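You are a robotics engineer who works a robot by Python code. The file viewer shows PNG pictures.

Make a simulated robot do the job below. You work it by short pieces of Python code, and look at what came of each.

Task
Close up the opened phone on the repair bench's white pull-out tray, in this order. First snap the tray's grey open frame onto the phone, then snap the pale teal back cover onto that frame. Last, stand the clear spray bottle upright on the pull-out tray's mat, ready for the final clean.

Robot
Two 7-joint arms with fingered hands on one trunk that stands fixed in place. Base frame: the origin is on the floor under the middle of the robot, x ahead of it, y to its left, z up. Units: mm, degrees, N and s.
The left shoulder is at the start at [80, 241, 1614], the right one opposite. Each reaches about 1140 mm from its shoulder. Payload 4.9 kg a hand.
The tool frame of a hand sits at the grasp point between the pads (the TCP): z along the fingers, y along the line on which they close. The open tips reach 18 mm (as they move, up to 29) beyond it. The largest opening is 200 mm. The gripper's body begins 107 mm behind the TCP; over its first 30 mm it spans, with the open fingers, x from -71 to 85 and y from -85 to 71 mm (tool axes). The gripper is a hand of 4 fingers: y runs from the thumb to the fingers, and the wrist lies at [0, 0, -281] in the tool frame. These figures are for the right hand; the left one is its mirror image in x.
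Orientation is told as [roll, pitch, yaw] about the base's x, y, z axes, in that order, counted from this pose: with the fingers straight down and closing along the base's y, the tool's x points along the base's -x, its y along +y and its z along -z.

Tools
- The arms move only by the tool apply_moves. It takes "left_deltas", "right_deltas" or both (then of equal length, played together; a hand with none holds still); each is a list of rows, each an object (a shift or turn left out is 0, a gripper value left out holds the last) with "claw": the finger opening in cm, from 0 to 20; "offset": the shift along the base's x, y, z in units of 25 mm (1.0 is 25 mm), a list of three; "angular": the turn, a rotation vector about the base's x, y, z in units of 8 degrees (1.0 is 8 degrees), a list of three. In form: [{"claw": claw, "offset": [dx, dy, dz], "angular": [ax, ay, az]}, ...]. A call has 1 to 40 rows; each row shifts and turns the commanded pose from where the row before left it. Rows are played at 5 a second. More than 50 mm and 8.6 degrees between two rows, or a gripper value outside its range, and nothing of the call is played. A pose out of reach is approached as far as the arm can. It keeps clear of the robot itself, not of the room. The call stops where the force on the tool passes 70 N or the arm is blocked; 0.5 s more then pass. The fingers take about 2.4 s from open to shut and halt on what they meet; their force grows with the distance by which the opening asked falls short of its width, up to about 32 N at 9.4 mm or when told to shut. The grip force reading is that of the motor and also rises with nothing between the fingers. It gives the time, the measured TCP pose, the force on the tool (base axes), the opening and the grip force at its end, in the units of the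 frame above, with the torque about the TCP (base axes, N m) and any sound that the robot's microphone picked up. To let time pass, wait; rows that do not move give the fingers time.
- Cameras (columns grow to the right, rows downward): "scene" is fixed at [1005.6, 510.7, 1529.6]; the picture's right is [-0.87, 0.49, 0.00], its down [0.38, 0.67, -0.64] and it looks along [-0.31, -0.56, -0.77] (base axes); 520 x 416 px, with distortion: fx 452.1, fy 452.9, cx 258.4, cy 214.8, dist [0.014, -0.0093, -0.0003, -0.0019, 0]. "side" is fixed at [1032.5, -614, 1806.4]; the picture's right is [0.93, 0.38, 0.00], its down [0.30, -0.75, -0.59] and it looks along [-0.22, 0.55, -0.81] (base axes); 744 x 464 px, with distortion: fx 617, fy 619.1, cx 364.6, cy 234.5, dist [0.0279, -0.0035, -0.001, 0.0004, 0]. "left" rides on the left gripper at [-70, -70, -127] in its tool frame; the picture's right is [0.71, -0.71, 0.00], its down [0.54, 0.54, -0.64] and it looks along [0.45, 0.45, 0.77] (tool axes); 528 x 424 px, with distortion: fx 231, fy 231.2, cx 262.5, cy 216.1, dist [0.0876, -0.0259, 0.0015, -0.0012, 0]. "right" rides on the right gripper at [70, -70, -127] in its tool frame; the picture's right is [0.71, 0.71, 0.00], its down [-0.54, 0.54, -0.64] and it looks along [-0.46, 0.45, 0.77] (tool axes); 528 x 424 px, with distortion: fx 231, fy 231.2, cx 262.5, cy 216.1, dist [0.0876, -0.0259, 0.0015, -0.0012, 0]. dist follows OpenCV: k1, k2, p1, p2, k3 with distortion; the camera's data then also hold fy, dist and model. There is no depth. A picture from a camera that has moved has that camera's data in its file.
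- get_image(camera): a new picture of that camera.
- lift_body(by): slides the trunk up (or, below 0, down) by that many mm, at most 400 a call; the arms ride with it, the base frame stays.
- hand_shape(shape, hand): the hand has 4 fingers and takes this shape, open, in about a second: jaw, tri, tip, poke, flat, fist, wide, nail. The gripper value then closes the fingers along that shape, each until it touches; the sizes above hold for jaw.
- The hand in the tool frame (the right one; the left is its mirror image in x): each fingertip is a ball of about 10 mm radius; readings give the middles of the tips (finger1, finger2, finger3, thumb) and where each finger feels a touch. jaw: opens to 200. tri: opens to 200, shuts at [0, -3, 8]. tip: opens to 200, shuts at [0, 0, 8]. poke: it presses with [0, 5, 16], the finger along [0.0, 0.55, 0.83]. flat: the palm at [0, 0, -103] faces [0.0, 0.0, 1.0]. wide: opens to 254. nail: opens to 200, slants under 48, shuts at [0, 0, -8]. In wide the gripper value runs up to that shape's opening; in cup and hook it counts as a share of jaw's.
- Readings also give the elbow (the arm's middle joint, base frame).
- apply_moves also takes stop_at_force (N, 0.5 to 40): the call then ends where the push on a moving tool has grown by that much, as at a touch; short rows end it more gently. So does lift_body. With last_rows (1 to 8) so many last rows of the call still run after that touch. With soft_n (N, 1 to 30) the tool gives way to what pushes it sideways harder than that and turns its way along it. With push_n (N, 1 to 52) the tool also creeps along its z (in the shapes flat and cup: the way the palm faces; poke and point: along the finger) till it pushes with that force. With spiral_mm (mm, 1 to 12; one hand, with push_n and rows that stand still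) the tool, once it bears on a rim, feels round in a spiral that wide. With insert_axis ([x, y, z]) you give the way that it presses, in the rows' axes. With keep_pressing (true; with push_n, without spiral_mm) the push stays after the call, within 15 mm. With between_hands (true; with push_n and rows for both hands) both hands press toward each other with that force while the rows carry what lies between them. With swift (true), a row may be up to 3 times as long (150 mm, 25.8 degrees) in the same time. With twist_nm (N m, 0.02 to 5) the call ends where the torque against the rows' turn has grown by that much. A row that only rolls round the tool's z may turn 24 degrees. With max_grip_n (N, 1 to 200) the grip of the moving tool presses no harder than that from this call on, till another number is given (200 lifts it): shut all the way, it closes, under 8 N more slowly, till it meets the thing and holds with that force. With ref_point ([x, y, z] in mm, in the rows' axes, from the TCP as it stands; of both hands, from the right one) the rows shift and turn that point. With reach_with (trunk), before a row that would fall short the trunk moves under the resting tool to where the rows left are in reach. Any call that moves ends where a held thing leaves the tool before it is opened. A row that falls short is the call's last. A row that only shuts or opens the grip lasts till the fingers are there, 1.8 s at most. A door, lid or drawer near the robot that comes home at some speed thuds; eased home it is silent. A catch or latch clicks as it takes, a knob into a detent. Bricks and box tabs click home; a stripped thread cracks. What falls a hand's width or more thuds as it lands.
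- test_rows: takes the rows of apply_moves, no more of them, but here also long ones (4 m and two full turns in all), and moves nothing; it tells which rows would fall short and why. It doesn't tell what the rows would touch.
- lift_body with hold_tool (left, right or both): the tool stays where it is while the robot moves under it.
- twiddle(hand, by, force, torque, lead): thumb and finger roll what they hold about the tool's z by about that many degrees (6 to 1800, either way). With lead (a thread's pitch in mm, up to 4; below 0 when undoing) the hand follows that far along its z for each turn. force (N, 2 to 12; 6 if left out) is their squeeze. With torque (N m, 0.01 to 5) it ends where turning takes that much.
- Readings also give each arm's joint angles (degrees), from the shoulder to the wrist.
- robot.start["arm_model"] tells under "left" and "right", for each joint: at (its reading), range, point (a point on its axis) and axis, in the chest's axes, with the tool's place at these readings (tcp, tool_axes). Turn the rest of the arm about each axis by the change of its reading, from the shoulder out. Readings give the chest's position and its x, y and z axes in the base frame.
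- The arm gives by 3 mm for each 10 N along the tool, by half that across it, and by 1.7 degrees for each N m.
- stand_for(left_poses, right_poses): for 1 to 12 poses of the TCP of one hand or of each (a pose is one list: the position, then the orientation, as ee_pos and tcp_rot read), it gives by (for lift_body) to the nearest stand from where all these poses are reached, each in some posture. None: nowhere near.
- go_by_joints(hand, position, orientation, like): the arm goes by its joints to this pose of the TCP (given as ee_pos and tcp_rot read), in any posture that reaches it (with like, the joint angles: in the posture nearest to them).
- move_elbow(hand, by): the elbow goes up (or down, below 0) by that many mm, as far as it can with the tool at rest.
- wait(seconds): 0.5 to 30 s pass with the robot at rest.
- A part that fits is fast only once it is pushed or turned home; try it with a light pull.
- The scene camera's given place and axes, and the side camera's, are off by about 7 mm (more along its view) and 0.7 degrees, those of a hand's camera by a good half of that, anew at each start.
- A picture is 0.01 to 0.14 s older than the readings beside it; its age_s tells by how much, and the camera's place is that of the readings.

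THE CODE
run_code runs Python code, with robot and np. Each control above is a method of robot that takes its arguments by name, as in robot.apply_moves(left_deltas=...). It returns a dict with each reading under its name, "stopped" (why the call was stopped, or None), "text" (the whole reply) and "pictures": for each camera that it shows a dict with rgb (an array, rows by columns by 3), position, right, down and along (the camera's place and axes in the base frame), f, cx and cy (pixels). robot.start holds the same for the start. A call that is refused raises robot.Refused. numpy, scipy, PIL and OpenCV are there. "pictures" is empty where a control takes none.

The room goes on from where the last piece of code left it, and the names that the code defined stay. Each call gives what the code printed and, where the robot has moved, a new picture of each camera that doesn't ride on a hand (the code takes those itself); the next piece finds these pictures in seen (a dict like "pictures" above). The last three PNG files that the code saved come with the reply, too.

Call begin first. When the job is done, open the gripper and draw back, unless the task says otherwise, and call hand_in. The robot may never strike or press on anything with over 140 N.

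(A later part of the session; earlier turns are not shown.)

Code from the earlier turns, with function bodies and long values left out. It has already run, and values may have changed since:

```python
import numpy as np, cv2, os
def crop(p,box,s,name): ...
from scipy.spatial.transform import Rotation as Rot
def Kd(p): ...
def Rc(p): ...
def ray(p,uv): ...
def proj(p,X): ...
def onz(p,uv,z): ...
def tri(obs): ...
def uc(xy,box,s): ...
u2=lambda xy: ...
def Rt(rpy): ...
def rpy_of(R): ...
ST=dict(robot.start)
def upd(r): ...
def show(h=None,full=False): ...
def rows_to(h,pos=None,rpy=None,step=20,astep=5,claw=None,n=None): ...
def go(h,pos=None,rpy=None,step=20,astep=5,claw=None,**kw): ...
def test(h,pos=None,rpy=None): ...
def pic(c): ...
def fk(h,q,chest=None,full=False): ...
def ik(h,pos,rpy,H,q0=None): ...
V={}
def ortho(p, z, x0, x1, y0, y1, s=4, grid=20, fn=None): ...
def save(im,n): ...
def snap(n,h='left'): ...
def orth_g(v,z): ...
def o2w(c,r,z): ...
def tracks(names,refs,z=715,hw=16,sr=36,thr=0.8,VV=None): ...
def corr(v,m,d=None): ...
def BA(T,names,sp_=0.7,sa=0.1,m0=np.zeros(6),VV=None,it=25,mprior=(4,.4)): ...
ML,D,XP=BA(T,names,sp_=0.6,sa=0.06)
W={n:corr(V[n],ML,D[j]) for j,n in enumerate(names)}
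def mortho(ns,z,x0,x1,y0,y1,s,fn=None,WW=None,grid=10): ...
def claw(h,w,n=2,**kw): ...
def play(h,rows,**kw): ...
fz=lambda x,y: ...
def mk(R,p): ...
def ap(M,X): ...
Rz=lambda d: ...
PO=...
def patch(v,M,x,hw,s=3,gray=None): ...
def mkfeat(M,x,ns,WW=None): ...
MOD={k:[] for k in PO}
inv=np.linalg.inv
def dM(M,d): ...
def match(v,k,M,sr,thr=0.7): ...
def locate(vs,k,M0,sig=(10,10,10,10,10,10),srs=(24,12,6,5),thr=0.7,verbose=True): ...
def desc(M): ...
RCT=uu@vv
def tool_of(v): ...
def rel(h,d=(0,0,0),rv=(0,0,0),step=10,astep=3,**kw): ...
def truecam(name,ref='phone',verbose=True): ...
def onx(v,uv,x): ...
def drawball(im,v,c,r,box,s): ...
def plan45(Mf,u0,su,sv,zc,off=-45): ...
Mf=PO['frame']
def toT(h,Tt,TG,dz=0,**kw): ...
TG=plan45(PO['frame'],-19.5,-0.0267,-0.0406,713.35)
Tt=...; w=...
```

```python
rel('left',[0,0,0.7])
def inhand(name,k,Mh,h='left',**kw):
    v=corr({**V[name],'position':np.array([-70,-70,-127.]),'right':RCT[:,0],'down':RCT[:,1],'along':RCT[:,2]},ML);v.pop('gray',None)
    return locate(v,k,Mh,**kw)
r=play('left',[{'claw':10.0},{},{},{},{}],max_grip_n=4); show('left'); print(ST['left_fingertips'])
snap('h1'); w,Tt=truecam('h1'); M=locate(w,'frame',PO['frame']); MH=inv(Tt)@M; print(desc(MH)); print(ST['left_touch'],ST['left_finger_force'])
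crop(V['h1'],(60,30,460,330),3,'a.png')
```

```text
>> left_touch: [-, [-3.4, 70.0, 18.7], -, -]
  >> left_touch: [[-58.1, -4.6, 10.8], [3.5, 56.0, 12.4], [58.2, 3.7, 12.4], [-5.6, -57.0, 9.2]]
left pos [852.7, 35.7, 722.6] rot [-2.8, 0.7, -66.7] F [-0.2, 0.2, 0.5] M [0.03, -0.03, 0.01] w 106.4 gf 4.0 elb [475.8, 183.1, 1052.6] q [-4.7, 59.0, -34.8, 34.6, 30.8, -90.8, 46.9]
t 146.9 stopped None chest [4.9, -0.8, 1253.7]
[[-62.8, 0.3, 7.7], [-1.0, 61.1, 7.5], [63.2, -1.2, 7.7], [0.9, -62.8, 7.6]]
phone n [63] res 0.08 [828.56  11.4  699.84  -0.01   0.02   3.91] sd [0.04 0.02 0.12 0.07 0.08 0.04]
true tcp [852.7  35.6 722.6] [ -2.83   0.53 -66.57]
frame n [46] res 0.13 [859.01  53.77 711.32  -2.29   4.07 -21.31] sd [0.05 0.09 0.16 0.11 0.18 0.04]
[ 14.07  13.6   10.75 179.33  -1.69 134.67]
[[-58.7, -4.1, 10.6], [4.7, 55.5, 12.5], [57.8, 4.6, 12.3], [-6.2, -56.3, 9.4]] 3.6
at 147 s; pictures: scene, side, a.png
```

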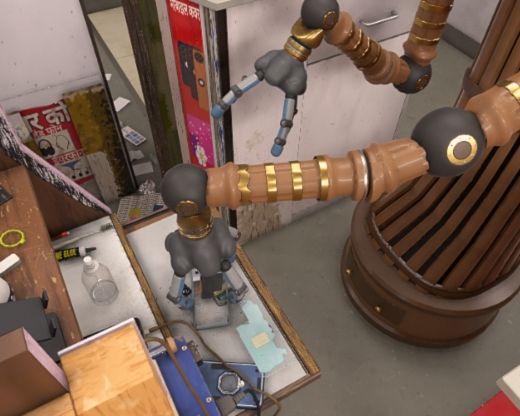

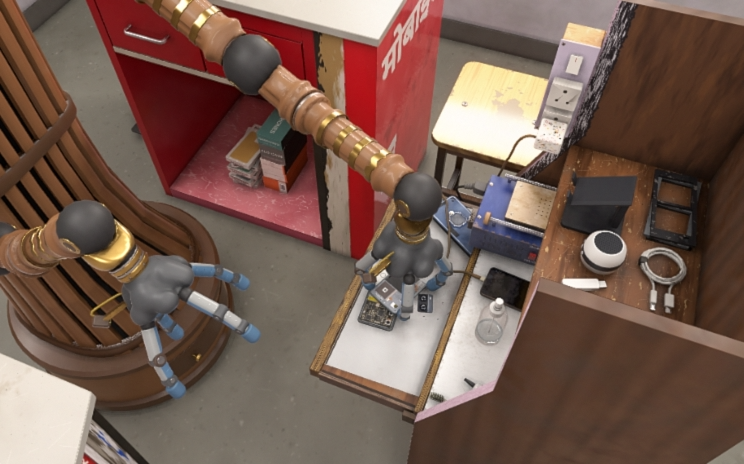

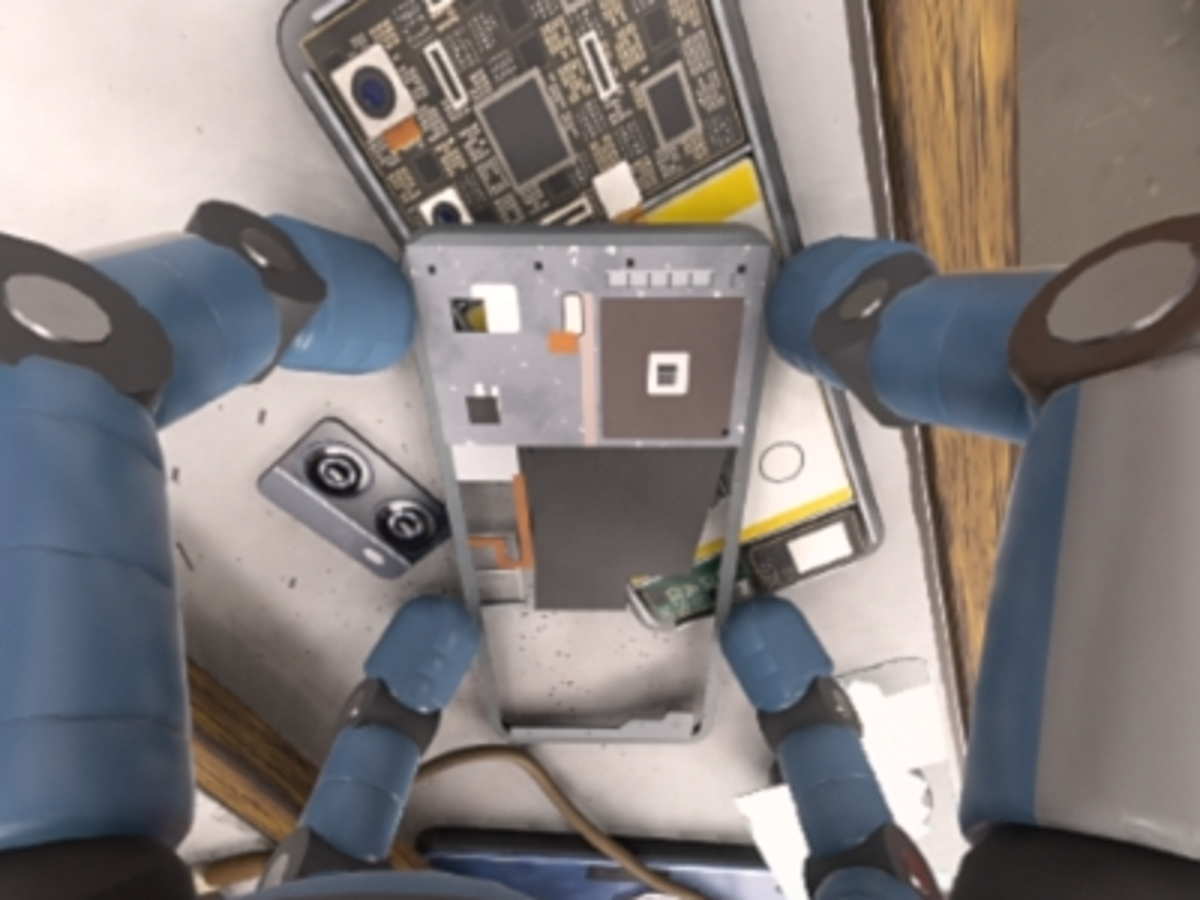

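```python
for i in range(4):
    r=rel('left',[0,0,1.5]); V['h2']=pic('left'); w,Tt=truecam('h2',verbose=False); print(Tt[:3,3],ST['t'],ST['left_finger_force'],ST['left_gripper_width']); MH2=inhand('h2','frame',MH)
    if r['stopped'] or abs(MH2[2,3]-MH[2,3])>1.5: break
crop(V['h2'],(60,30,460,330),3,'a.png')
```

```text
>> left_touch: [[-58.2, -5.7, 12.4], [3.7, 57.5, 12.7], [57.6, 4.8, 10.9], [-5.6, -57.3, 10.3]]
[852.3  35.  723.5] 147.9 3.6 105.5
frame n [46] res 0.12 [ 13.95  13.86  11.19 179.14  -2.16 134.86] sd [0.07 0.07 0.15 0.15 0.13 0.04]
  >> left_touch: [[-58.5, -5.5, 12.9], [3.3, 56.0, 14.7], [57.0, 6.3, 11.3], [-5.9, -56.8, 8.4]]
[852.3  35.2 724.4] 148.3 4.3 105.4
frame n [46] res 0.1 [ 13.71  14.05  11.64 179.14  -2.91 134.98] sd [0.07 0.07 0.15 0.15 0.14 0.04]
  >> left_touch: [[-59.5, -4.8, 16.6], [4.7, 57.8, 19.2], [54.3, 4.7, 11.5], [-6.3, -57.2, 10.3]]
[852.2  35.6 726.6] 149.0 4.0 102.2
frame n [43] res 0.1 [ 13.03  14.35  12.79 179.5   -4.95 135.08] sd [0.07 0.08 0.17 0.16 0.17 0.04]
at 149 s; pictures: scene, side, a.png
```

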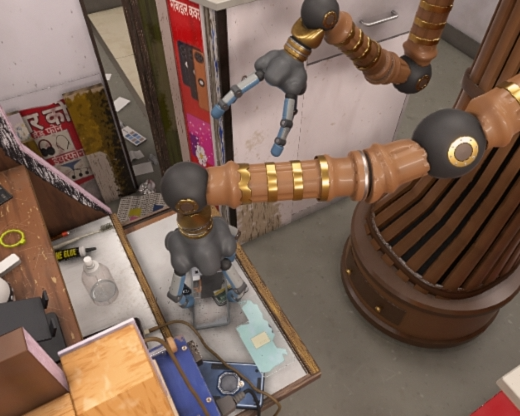

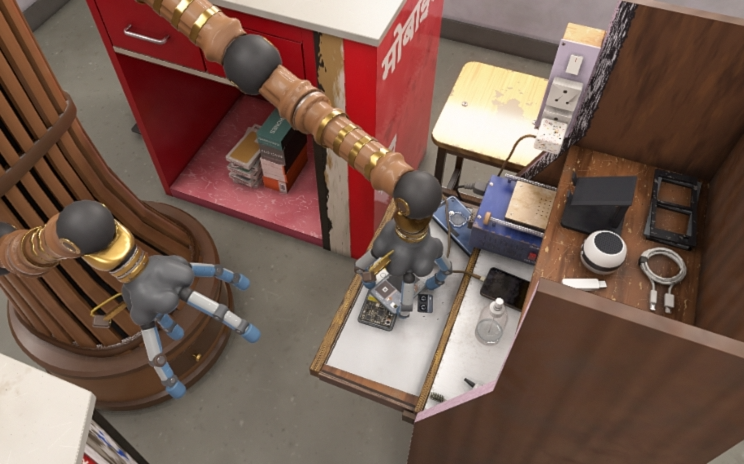

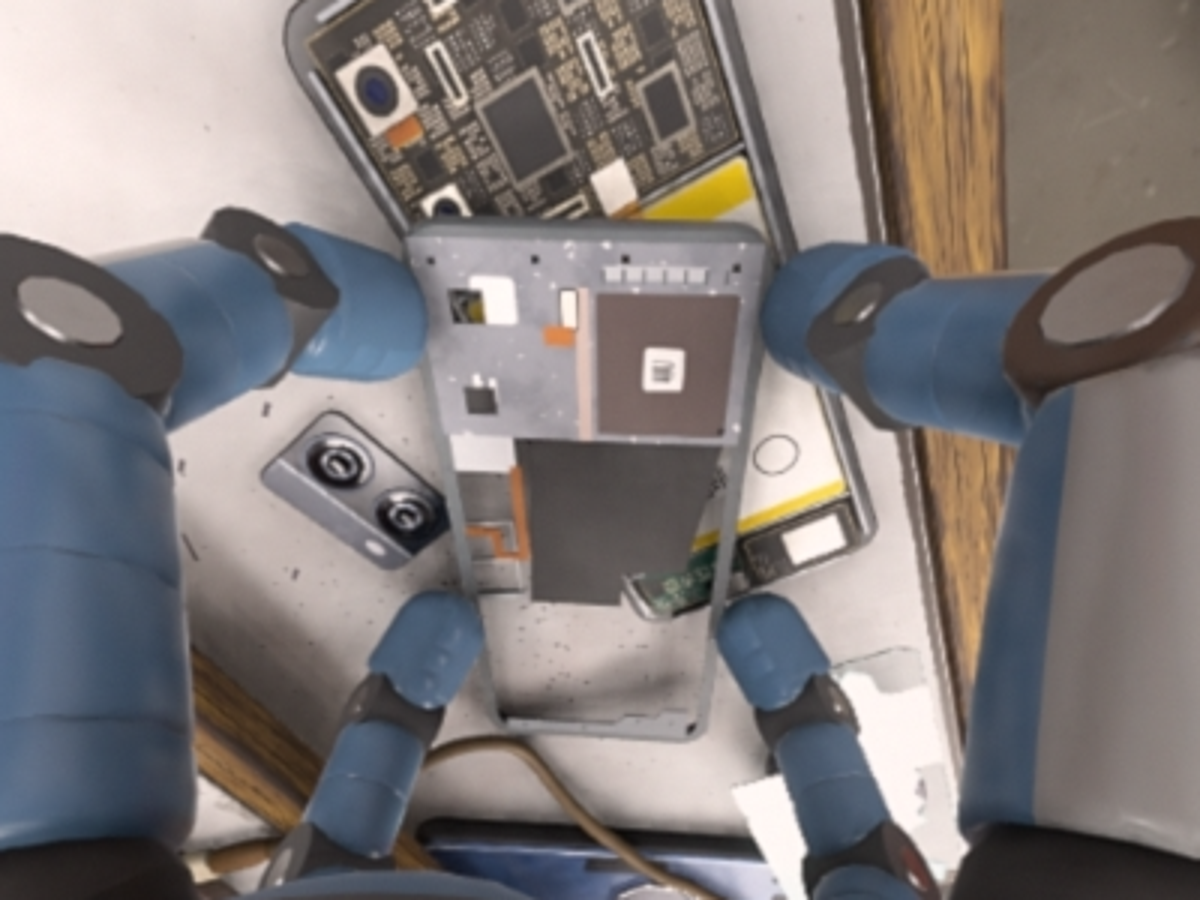

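```python
claw('left',118); snap('h3'); w,Tt=truecam('h3'); PO['frame']=locate(w,'frame',PO['frame'])
rel('left',[0,0,25],step=5); rel('left',[-15,0,50])
upd(robot.hand_shape(shape='poke',hand='left')); upd(robot.wait(seconds=1)); print(ST['left_fingertips'],ST['left_gripper_width'])
snap('p1'); crop(V['p1'],(0,0,528,424),2,'a.png')
# cable in 3D by plane sweep of several views
save(np.hstack([np.vstack([ortho(W[n],z,860,1000,60,300,2) for n in('l7','l10','l12','l14')]) for z in(725,735,745)]),'b.png')
```

```text
phone n [62] res 0.08 [828.95  10.89 700.75   0.01   0.03   3.84] sd [0.04 0.02 0.12 0.07 0.08 0.04]
true tcp [852.2  35.6 726.3] [ -2.9    0.55 -66.57]
frame n [47] res 0.12 [858.98  52.97 711.32  -2.41   3.71 -21.55] sd [0.05 0.08 0.15 0.1  0.18 0.04]
[[-34.3, -0.3, -37.4], [-0.6, 33.5, -38.0], [33.5, -0.4, -39.1], [1.0, 0.3, 8.1]] 0.1
at 157 s; pictures: scene, side, a.png, b.png
```

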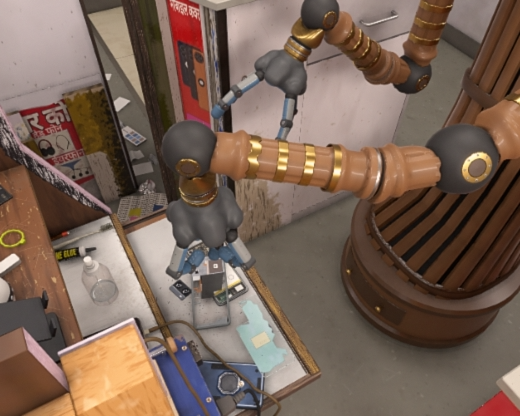

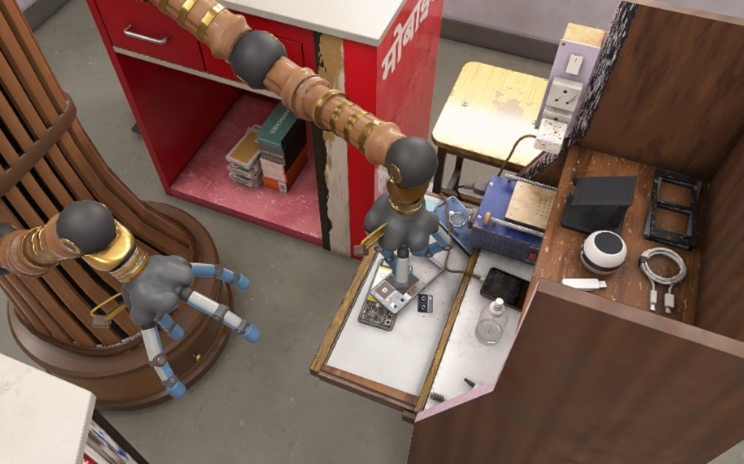

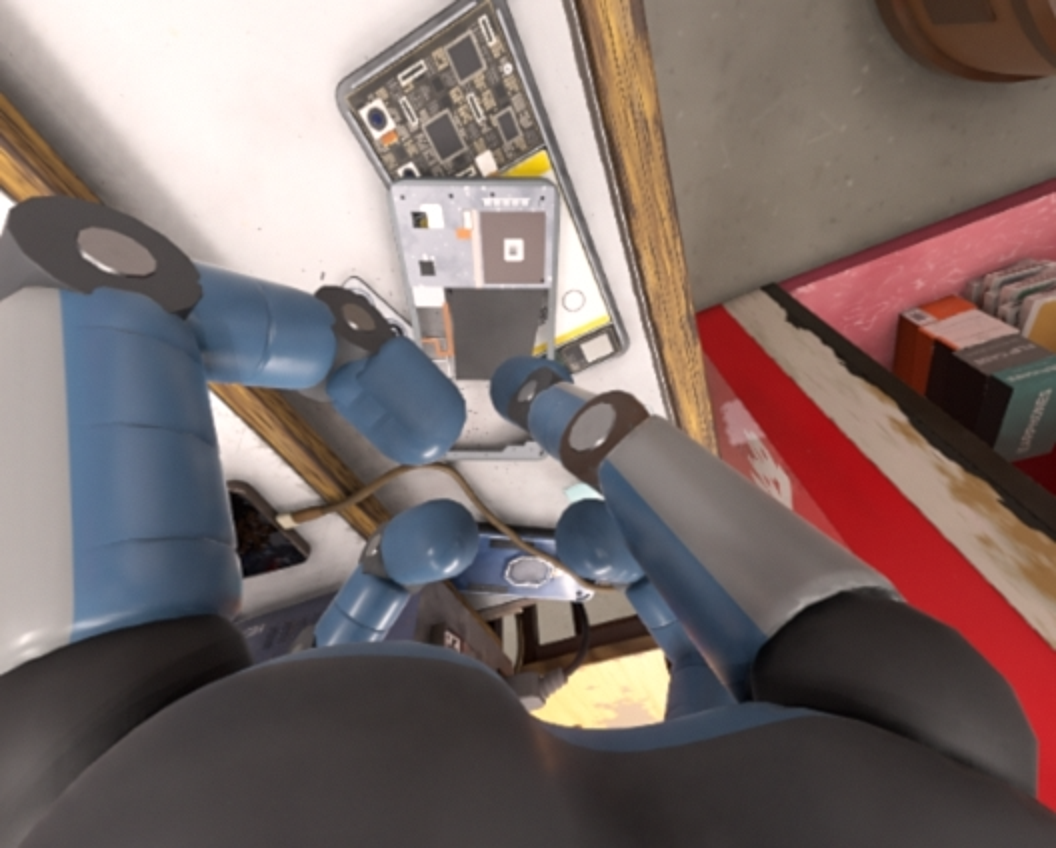

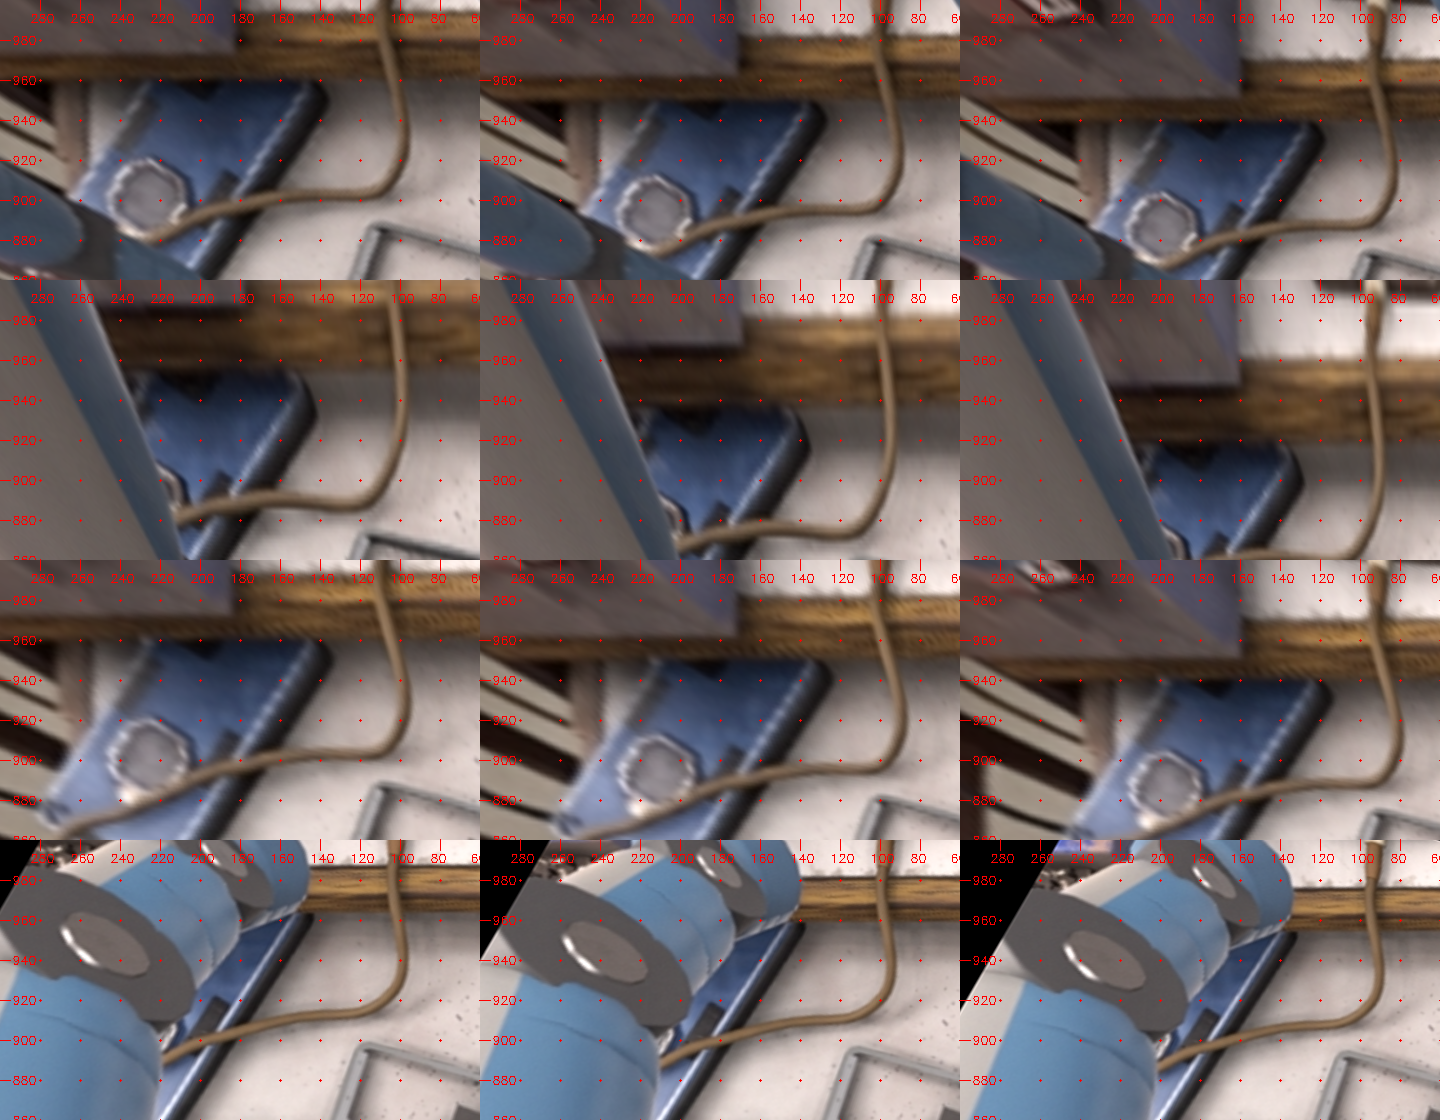

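```python
Rp=Rot.from_euler('y',-12,degrees=True).as_matrix()@Rt([0,0,-100])
Mf=PO['frame']; tip=ap(Mf,[-4,95,0])[0]; tip[2]=712.5; print(tip)
TG=mk(Rp,tip-Rp@np.array([0.5,0.3,8.1]))
go('left',TG[:3,3]+[0,0,75],rpy_of(Rp)); snap('p2'); w,Tt=truecam('p2'); show('left')
toT('left',Tt,TG,25,step=5,stop_at_force=3); snap('p3'); w,Tt=truecam('p3'); locate(w,'frame',PO['frame'])
crop(V['p3'],(0,0,528,424),2,'a.png')
```

```text
[889.9 142.8 712.5]
too few
true tcp [888.  145.2 794.5] [ 11.71   2.34 -99.84]
left pos [889.0, 144.2, 794.9] rot [11.7, 2.3, -99.9] F [0.5, 0.6, 0.1] M [-0.02, 0.01, 0.02] w 0.1 gf 0.1 elb [450.0, 304.9, 1009.6] q [14.4, 52.8, -45.4, 63.8, 30.0, -92.8, 15.8]
t 159.7 stopped None chest [5.9, -0.4, 1257.0]
too few
true tcp [886.  127.7 737.2] [  11.71    1.84 -100.56]
too few
at 163 s; pictures: scene, side, a.png
```

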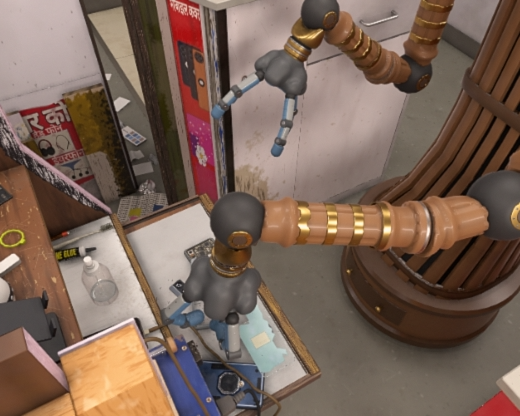

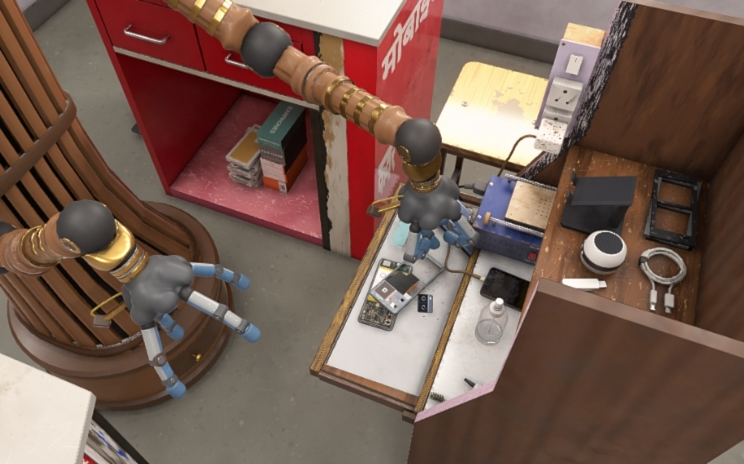

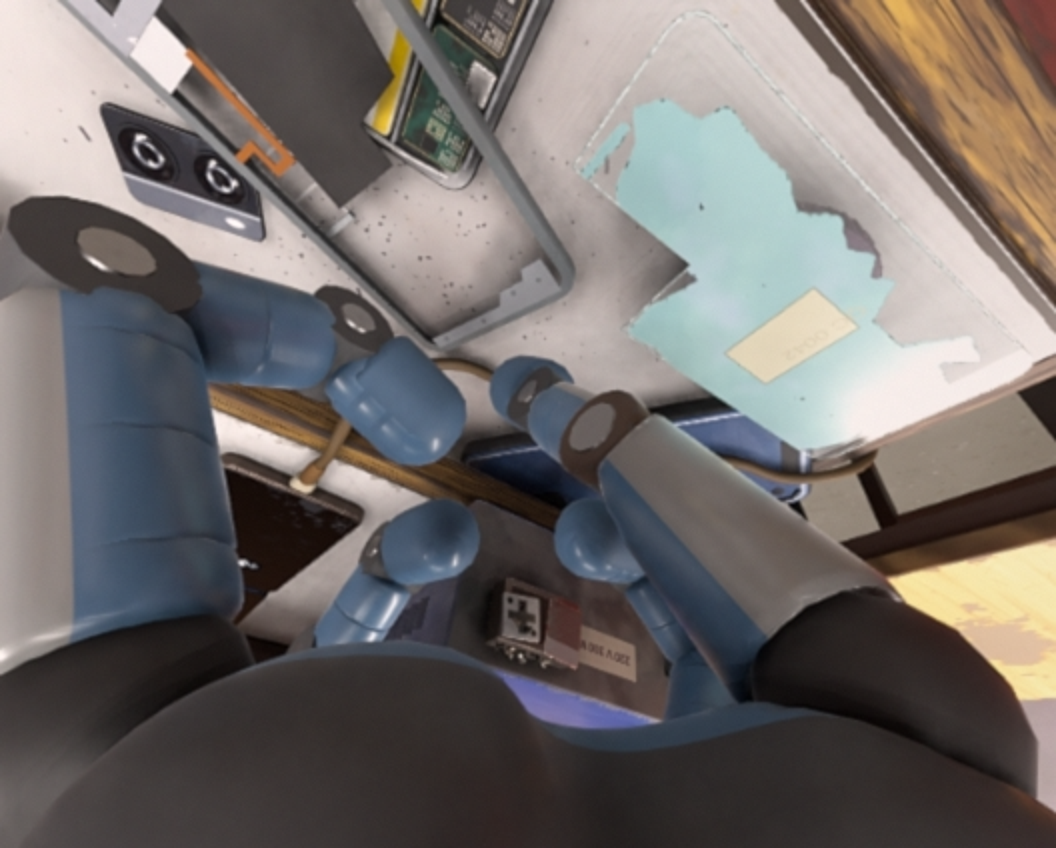

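```python
def truecam(name,ref='phone',verbose=True):
    v=corr(V[name],ML);M=PO[ref]
    if len(match(v,ref,PO[ref],12,0.8))>=8: M=locate(v,ref,PO[ref],sig=(1,1,1,.08,.08,.08),srs=(12,6,5),verbose=verbose)
    elif verbose: print('raw pose')
    E=PO[ref]@inv(M)
    w=dict(v);w['position']=ap(E,v['position'])[0];w['right'],w['down'],w['along']=(E[:3,:3]@Rc(v).T).T
    W[name]=w;Tt=E@tool_of(V[name]);W[name]['T']=Tt
    if verbose: print('true tcp',Tt[:3,3],np.array2string(rpy_of(Tt[:3,:3]),precision=2))
    return w,Tt
w,Tt=truecam('p3'); show('left')
toT('left',Tt,TG,6,step=4,stop_at_force=3); snap('p4'); w,Tt=truecam('p4')
toT('left',Tt,TG,0,step=1,stop_at_force=2); snap('p4'); w,Tt=truecam('p4'); show('left')
Uf=PO['frame'][:3,1]*[1,1,0]
rel('left',-25*Uf,step=2,stop_at_force=3); snap('p5'); w,Tt=truecam('p5'); show('left')
M0=PO['frame'].copy();M0[:3,3]-=20*Uf; M=locate(w,'frame',M0,sig=(5,5,2,2,2,5))
crop(V['p5'],(0,0,528,424),2,'a.png')
```

```text
raw pose
true tcp [888.1 142.7 745.1] [ 11.62   1.9  -99.84]
left pos [887.9, 140.6, 745.8] rot [11.8, 1.8, -99.8] F [0.9, -0.2, 0.3] M [0.0, 0.02, 0.0] w 0.1 gf 0.1 elb [443.1, 297.5, 997.6] q [13.3, 50.8, -45.3, 59.6, 29.0, -87.5, 14.7]
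t 162.5 stopped None chest [5.9, -0.5, 1257.0]
raw pose
true tcp [887.8 141.7 727.4] [ 12.18   2.22 -99.85]
raw pose
true tcp [888.7 141.1 720.2] [ 12.07   1.62 -99.86]
left pos [888.6, 141.1, 720.8] rot [12.1, 1.7, -99.7] F [0.7, -0.2, 0.2] M [0.01, 0.0, 0.02] w 0.1 gf 0.1 elb [437.0, 293.9, 991.5] q [12.9, 49.7, -45.2, 57.5, 28.3, -84.5, 14.2]
t 168.2 stopped None chest [5.9, -0.5, 1257.0]
raw pose
true tcp [879.5 117.5 720. ] [ 12.     1.56 -99.8 ]
left pos [879.0, 117.9, 719.9] rot [12.1, 1.7, -99.7] F [-0.6, 0.6, 0.3] M [0.0, 0.0, -0.01] w 0.1 gf 0.1 elb [434.5, 290.7, 989.9] q [12.2, 49.5, -47.1, 59.2, 28.8, -85.1, 16.9]
t 171.7 stopped None chest [5.1, 1.2, 1255.4]
frame n [8] res 0.23 [851.41  30.18 712.67  -1.95   2.91 -21.81] sd [0.17 0.18 0.23 0.39 0.88 0.31]
at 172 s; pictures: scene, side, a.png
```

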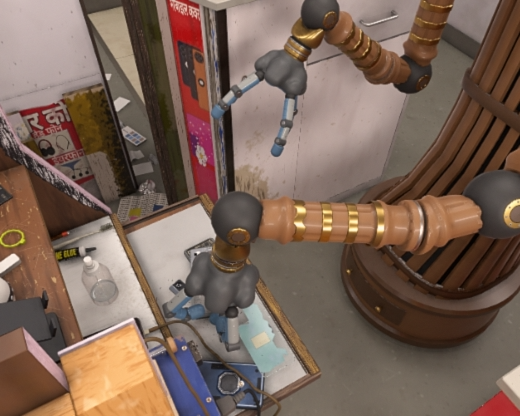

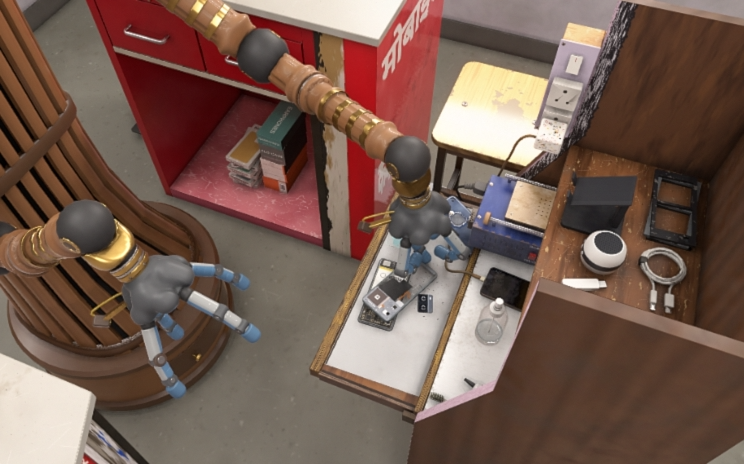

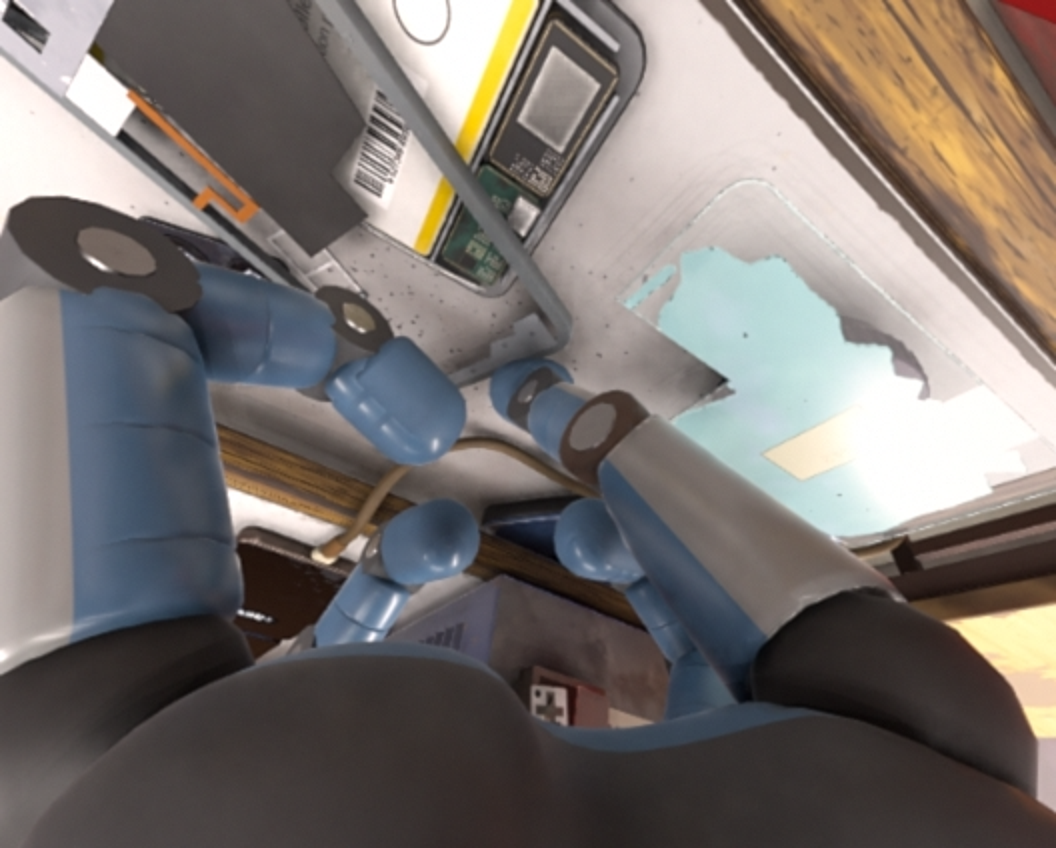

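```python
rel('left',[-8,-9,0],step=1.5,stop_at_force=3); rel('left',[1,3,0]); rel('left',[0,0,30],step=6)
rel('left',[-20,-70,30]); snap('p6'); w,Tt=truecam('p6'); show('left')
M0=M.copy();M0[:3,3]+=[-6,-10,0]; M=locate(w,'frame',M0,sig=(5,5,2,2,2,5),srs=(36,24,12,6,5))
crop(V['p6'],(0,0,528,424),2,'a.png');save(ortho(w,708,770,940,-90,150,5),'b.png')
```

```text
raw pose
true tcp [851.9  43.2 780.7] [ 11.52   1.87 -99.81]
left pos [852.5, 43.3, 780.4] rot [11.6, 1.7, -99.8] F [0.0, -0.2, -0.1] M [-0.03, 0.01, -0.02] w 0.1 gf 0.0 elb [445.2, 263.8, 992.9] q [8.2, 50.6, -47.0, 67.0, 28.8, -93.8, 24.7]
t 178.4 stopped None chest [5.1, 0.9, 1255.1]
frame n [39] res 0.1 [846.37  21.98 713.06   0.04   1.07 -18.95] sd [0.1  0.04 0.18 0.15 0.3  0.07]
at 178 s; pictures: scene, side, a.png, b.png
```

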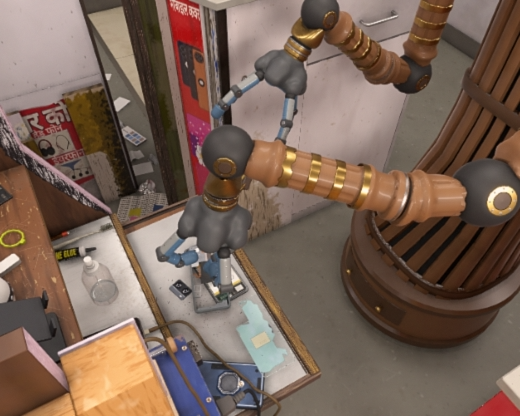

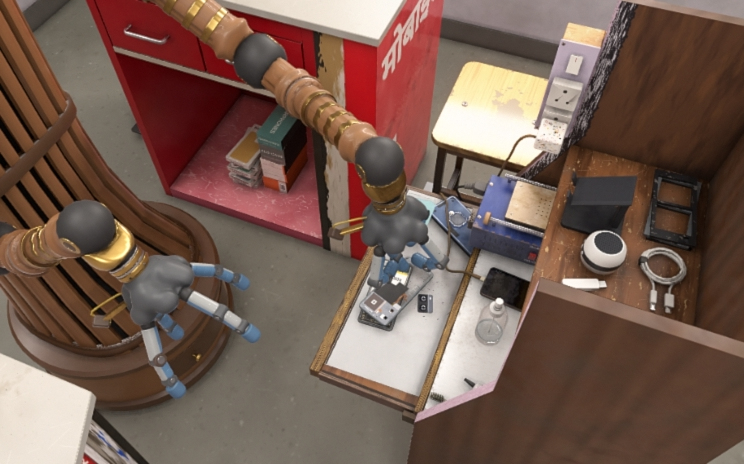

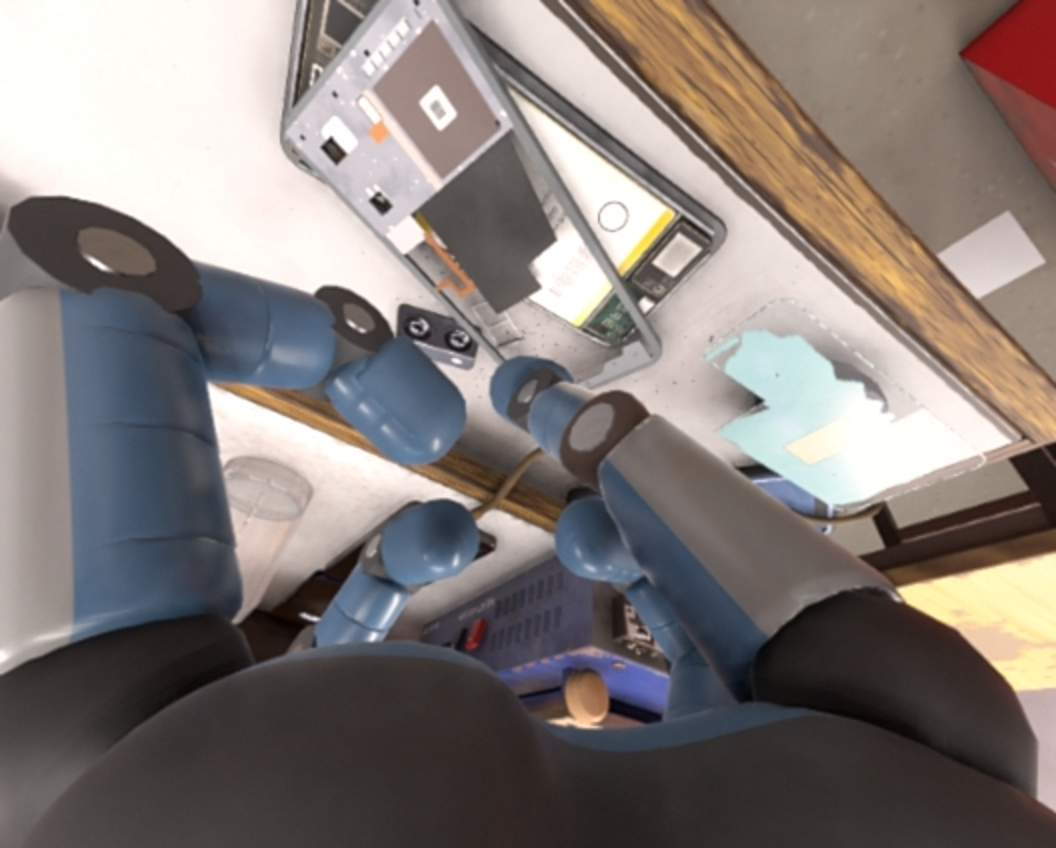

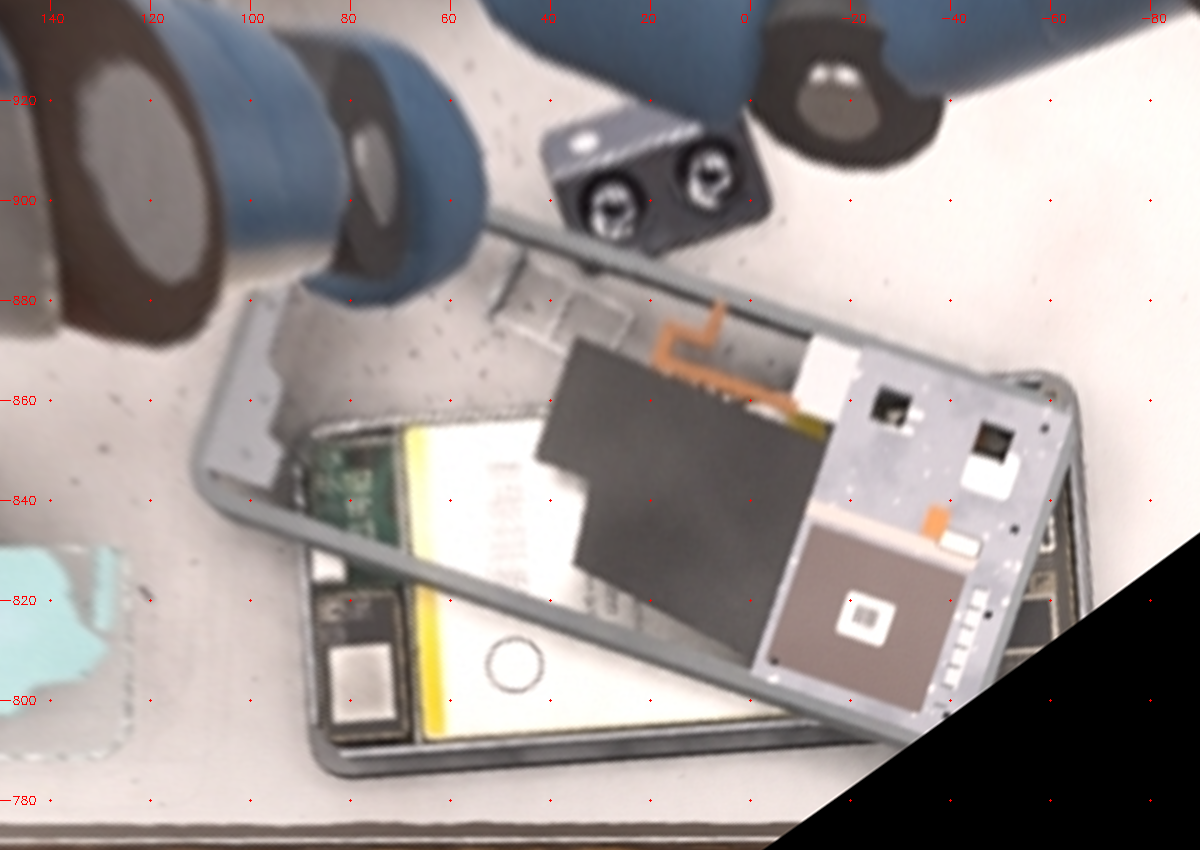

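```python
PO['frame']=M.copy()
go('left',[825,20,800],[0,0,-64]); upd(robot.hand_shape(shape='jaw',hand='left')); claw('left',116)
go('left',[845,25,765],[0,0,-64]); snap('k1')
v=corr(V['k1'],ML); locate(v,'world',PO['world'],sig=(1,1,1,.01,.01,.01),srs=(12,6,5)); Mp=locate(v,'phone',PO['phone'],sig=(3,3,1,.08,.08,2),srs=(12,6,5),thr=.8); M=locate(v,'frame',PO['frame'])
crop(V['k1'],(60,30,460,330),3,'a.png')
save(np.vstack([ortho(v,706,775,885,-80,120,6),ortho(W['g9'],706,775,885,-80,120,6)]),'b.png')
```

```text
world n [14] res 0.25 [-0.4  -0.68  0.97  0.   -0.   -0.  ] sd [0.16 0.27 0.28 0.01 0.01 0.01]
phone n [6] res 0.09 [827.57  10.3  700.72   0.01   0.     3.87] sd [0.09 0.08 0.29 0.08 0.08 0.07]
frame n [44] res 0.13 [846.39  20.77 713.61   0.66   0.28 -18.99] sd [0.05 0.06 0.22 0.17 0.44 0.05]
at 185 s; pictures: scene, side, a.png, b.png
```

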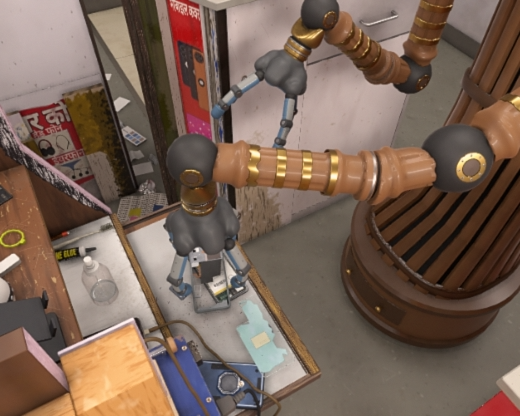

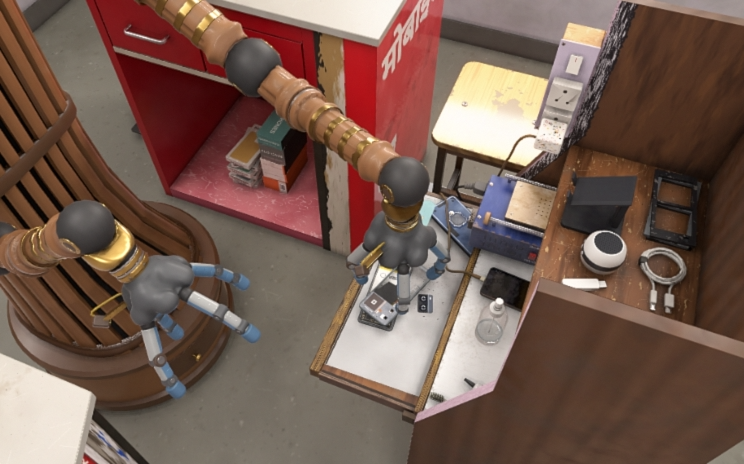

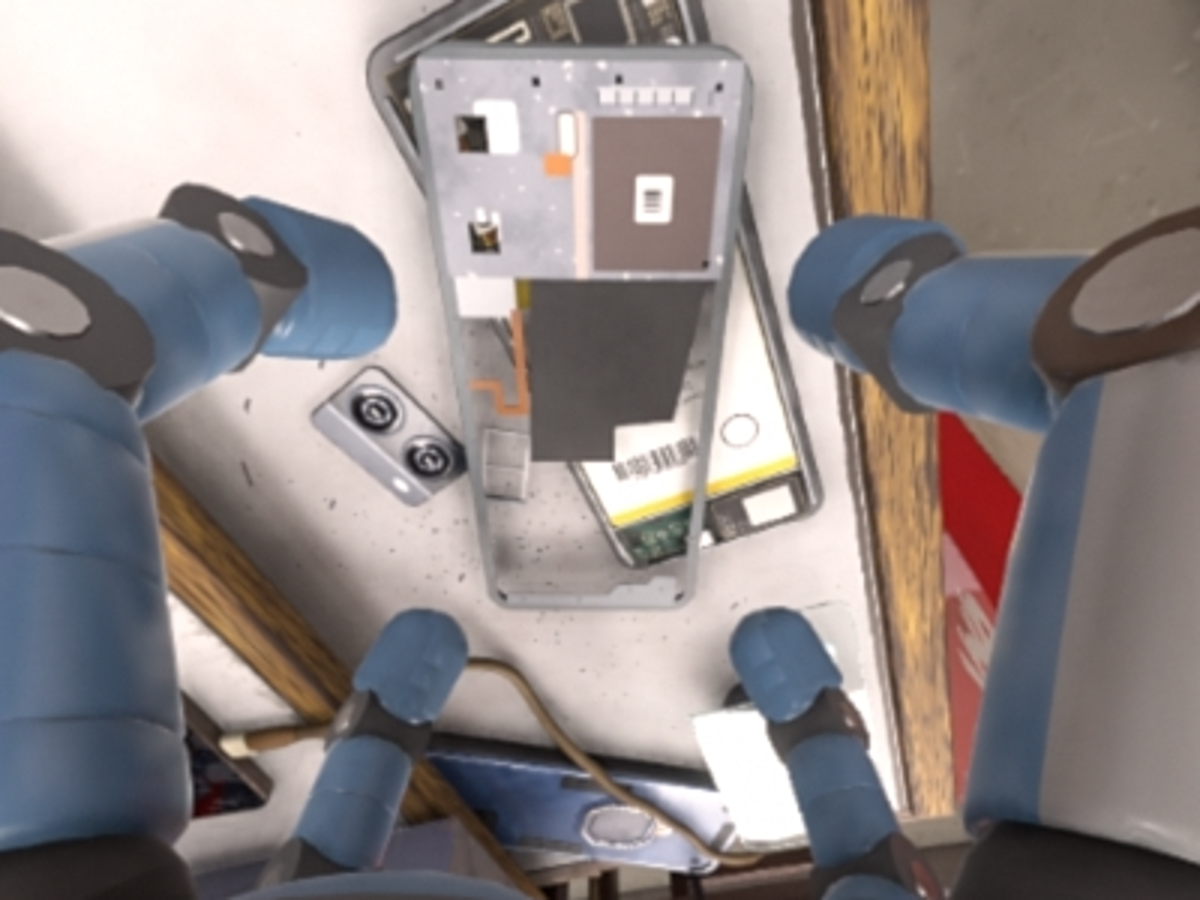

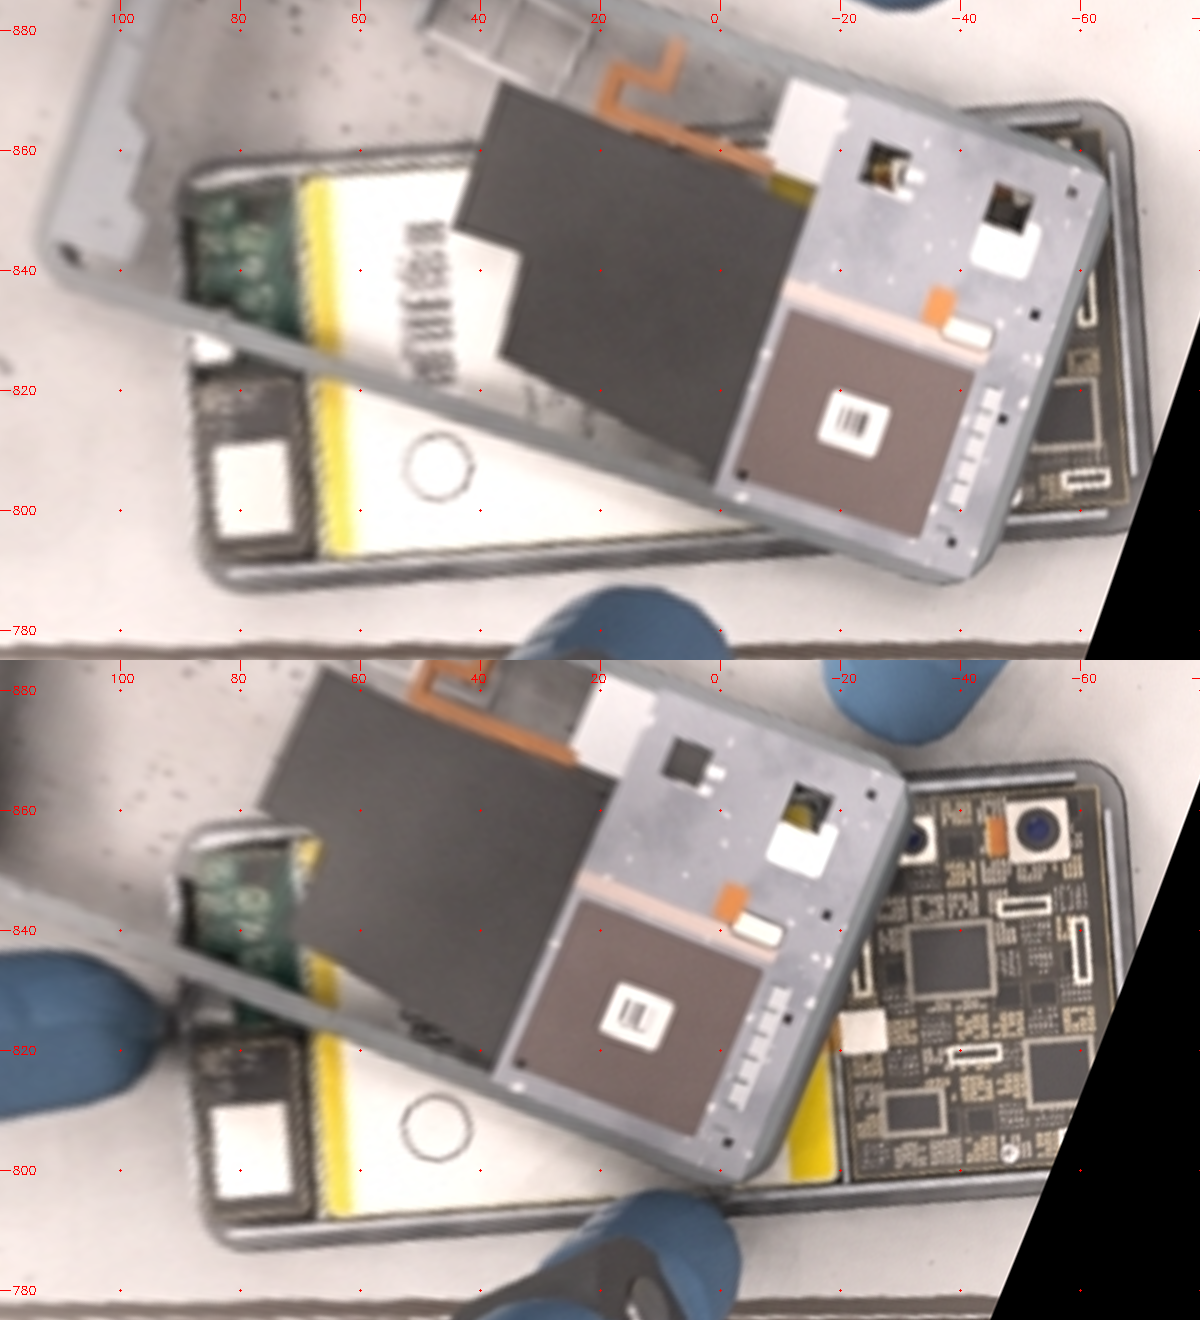

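```python
def truecam(name,ref='phone',verbose=True,nmin=5):
    v=corr(V[name],ML);M=PO[ref]
    if len(match(v,ref,PO[ref],12,0.82))>=nmin: M=locate(v,ref,PO[ref],sig=(1,1,1,.08,.08,.12),srs=(12,6,5),thr=.8,verbose=verbose)
    else: print('raw pose')
    E=PO[ref]@inv(M)
    w=dict(v);w['position']=ap(E,v['position'])[0];w['right'],w['down'],w['along']=(E[:3,:3]@Rc(v).T).T
    W[name]=w;Tt=E@tool_of(V[name]);W[name]['T']=Tt
    if verbose: print('true tcp',Tt[:3,3],np.array2string(rpy_of(Tt[:3,:3]),precision=2))
    return w,Tt
w,Tt=truecam('k1')
for X,ns in (([807,47,706.4],['k1','g9','g7']),([807,52,706.4],['k1','g9','g7']),([803,44,706.4],['k1','g9','g7']),([811,72,706.8],['k1','g9','g7']),([810.5,83.5,706.8],['k1','g9','g7']),([796,71,706.8],['k1','g9','g7']),([795.5,83,706.8],['k1','g9','g7']),([793,64,706.4],['k1','g9','g7']),
             ([854.5,68,706.4],['k1']),([847,52,706.4],['k1']),([834,49,706.4],['k1']),([845,79,705.5],['k1','g9']),([853,86,706],['k1','g9']),([790,81,706],['k1','g9','g7'])):
    MOD['phone'].append(mkfeat(PO['phone'],ap(inv(PO['phone']),X)[0],ns))
w,Tt=truecam('k1'); PO['frame']=locate(w,'frame',PO['frame'])
TG=plan45(PO['frame'],17,0,-0.078,716.1);print(TG[:3,3],rpy_of(TG[:3,:3]),ap(TG,[[0,68,8],[-68,0,8],[68,0,8],[0,-68,8]]))
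toT('left',Tt,TG,16,step=5); snap('k2'); w,Tt=truecam('k2')
toT('left',Tt,TG,0,step=1.5,stop_at_force=2); snap('k3'); w,Tt=truecam('k3'); M=locate(w,'frame',PO['frame']);print(ap(Tt,ST['left_fingertips']))
crop(V['k3'],(60,0,460,300),3,'a.png')
```

```text
phone n [6] res 0.09 [827.55  10.31 700.73   0.01   0.     3.91] sd [0.09 0.08 0.3  0.08 0.08 0.07]
true tcp [845.5  25.8 764.3] [  0.12  -0.03 -63.39]
phone n [20] res 0.06 [827.58  10.32 700.72   0.01  -0.     3.9 ] sd [0.06 0.08 0.18 0.08 0.08 0.05]
true tcp [845.4  25.8 764.3] [  0.11  -0.03 -63.37]
frame n [44] res 0.13 [846.47  21.52 712.88   0.65   0.28 -18.8 ] sd [0.05 0.06 0.22 0.17 0.44 0.05]
[852.5  37.4 724.1] [ -3.2   3.1 -63.9] [[912.8  67.7 712.4]
 [881.8 -23.3 712.4]
 [822.1  98.6 719.8]
 [791.1   7.5 719.8]]
phone n [17] res 0.07 [828.4   11.12 701.51   0.01  -0.     3.99] sd [0.13 0.3  0.39 0.08 0.08 0.11]
true tcp [852.4  37.7 740.3] [ -3.14   3.17 -64.36]
phone n [17] res 0.09 [828.39  12.02 700.08  -0.02  -0.01   4.01] sd [0.13 0.29 0.35 0.08 0.08 0.11]
true tcp [853.3  37.6 723.5] [ -3.27   3.21 -63.84]
frame n [45] res 0.16 [846.49  21.23 712.87   0.55   0.33 -19.02] sd [0.04 0.04 0.13 0.11 0.24 0.04]
[[882.2 -21.7 711.6]
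 [913.4  67.1 711.8]
 [823.3  98.3 719.4]
 [792.    7.2 719.7]]
at 191 s; pictures: scene, side, a.png
```

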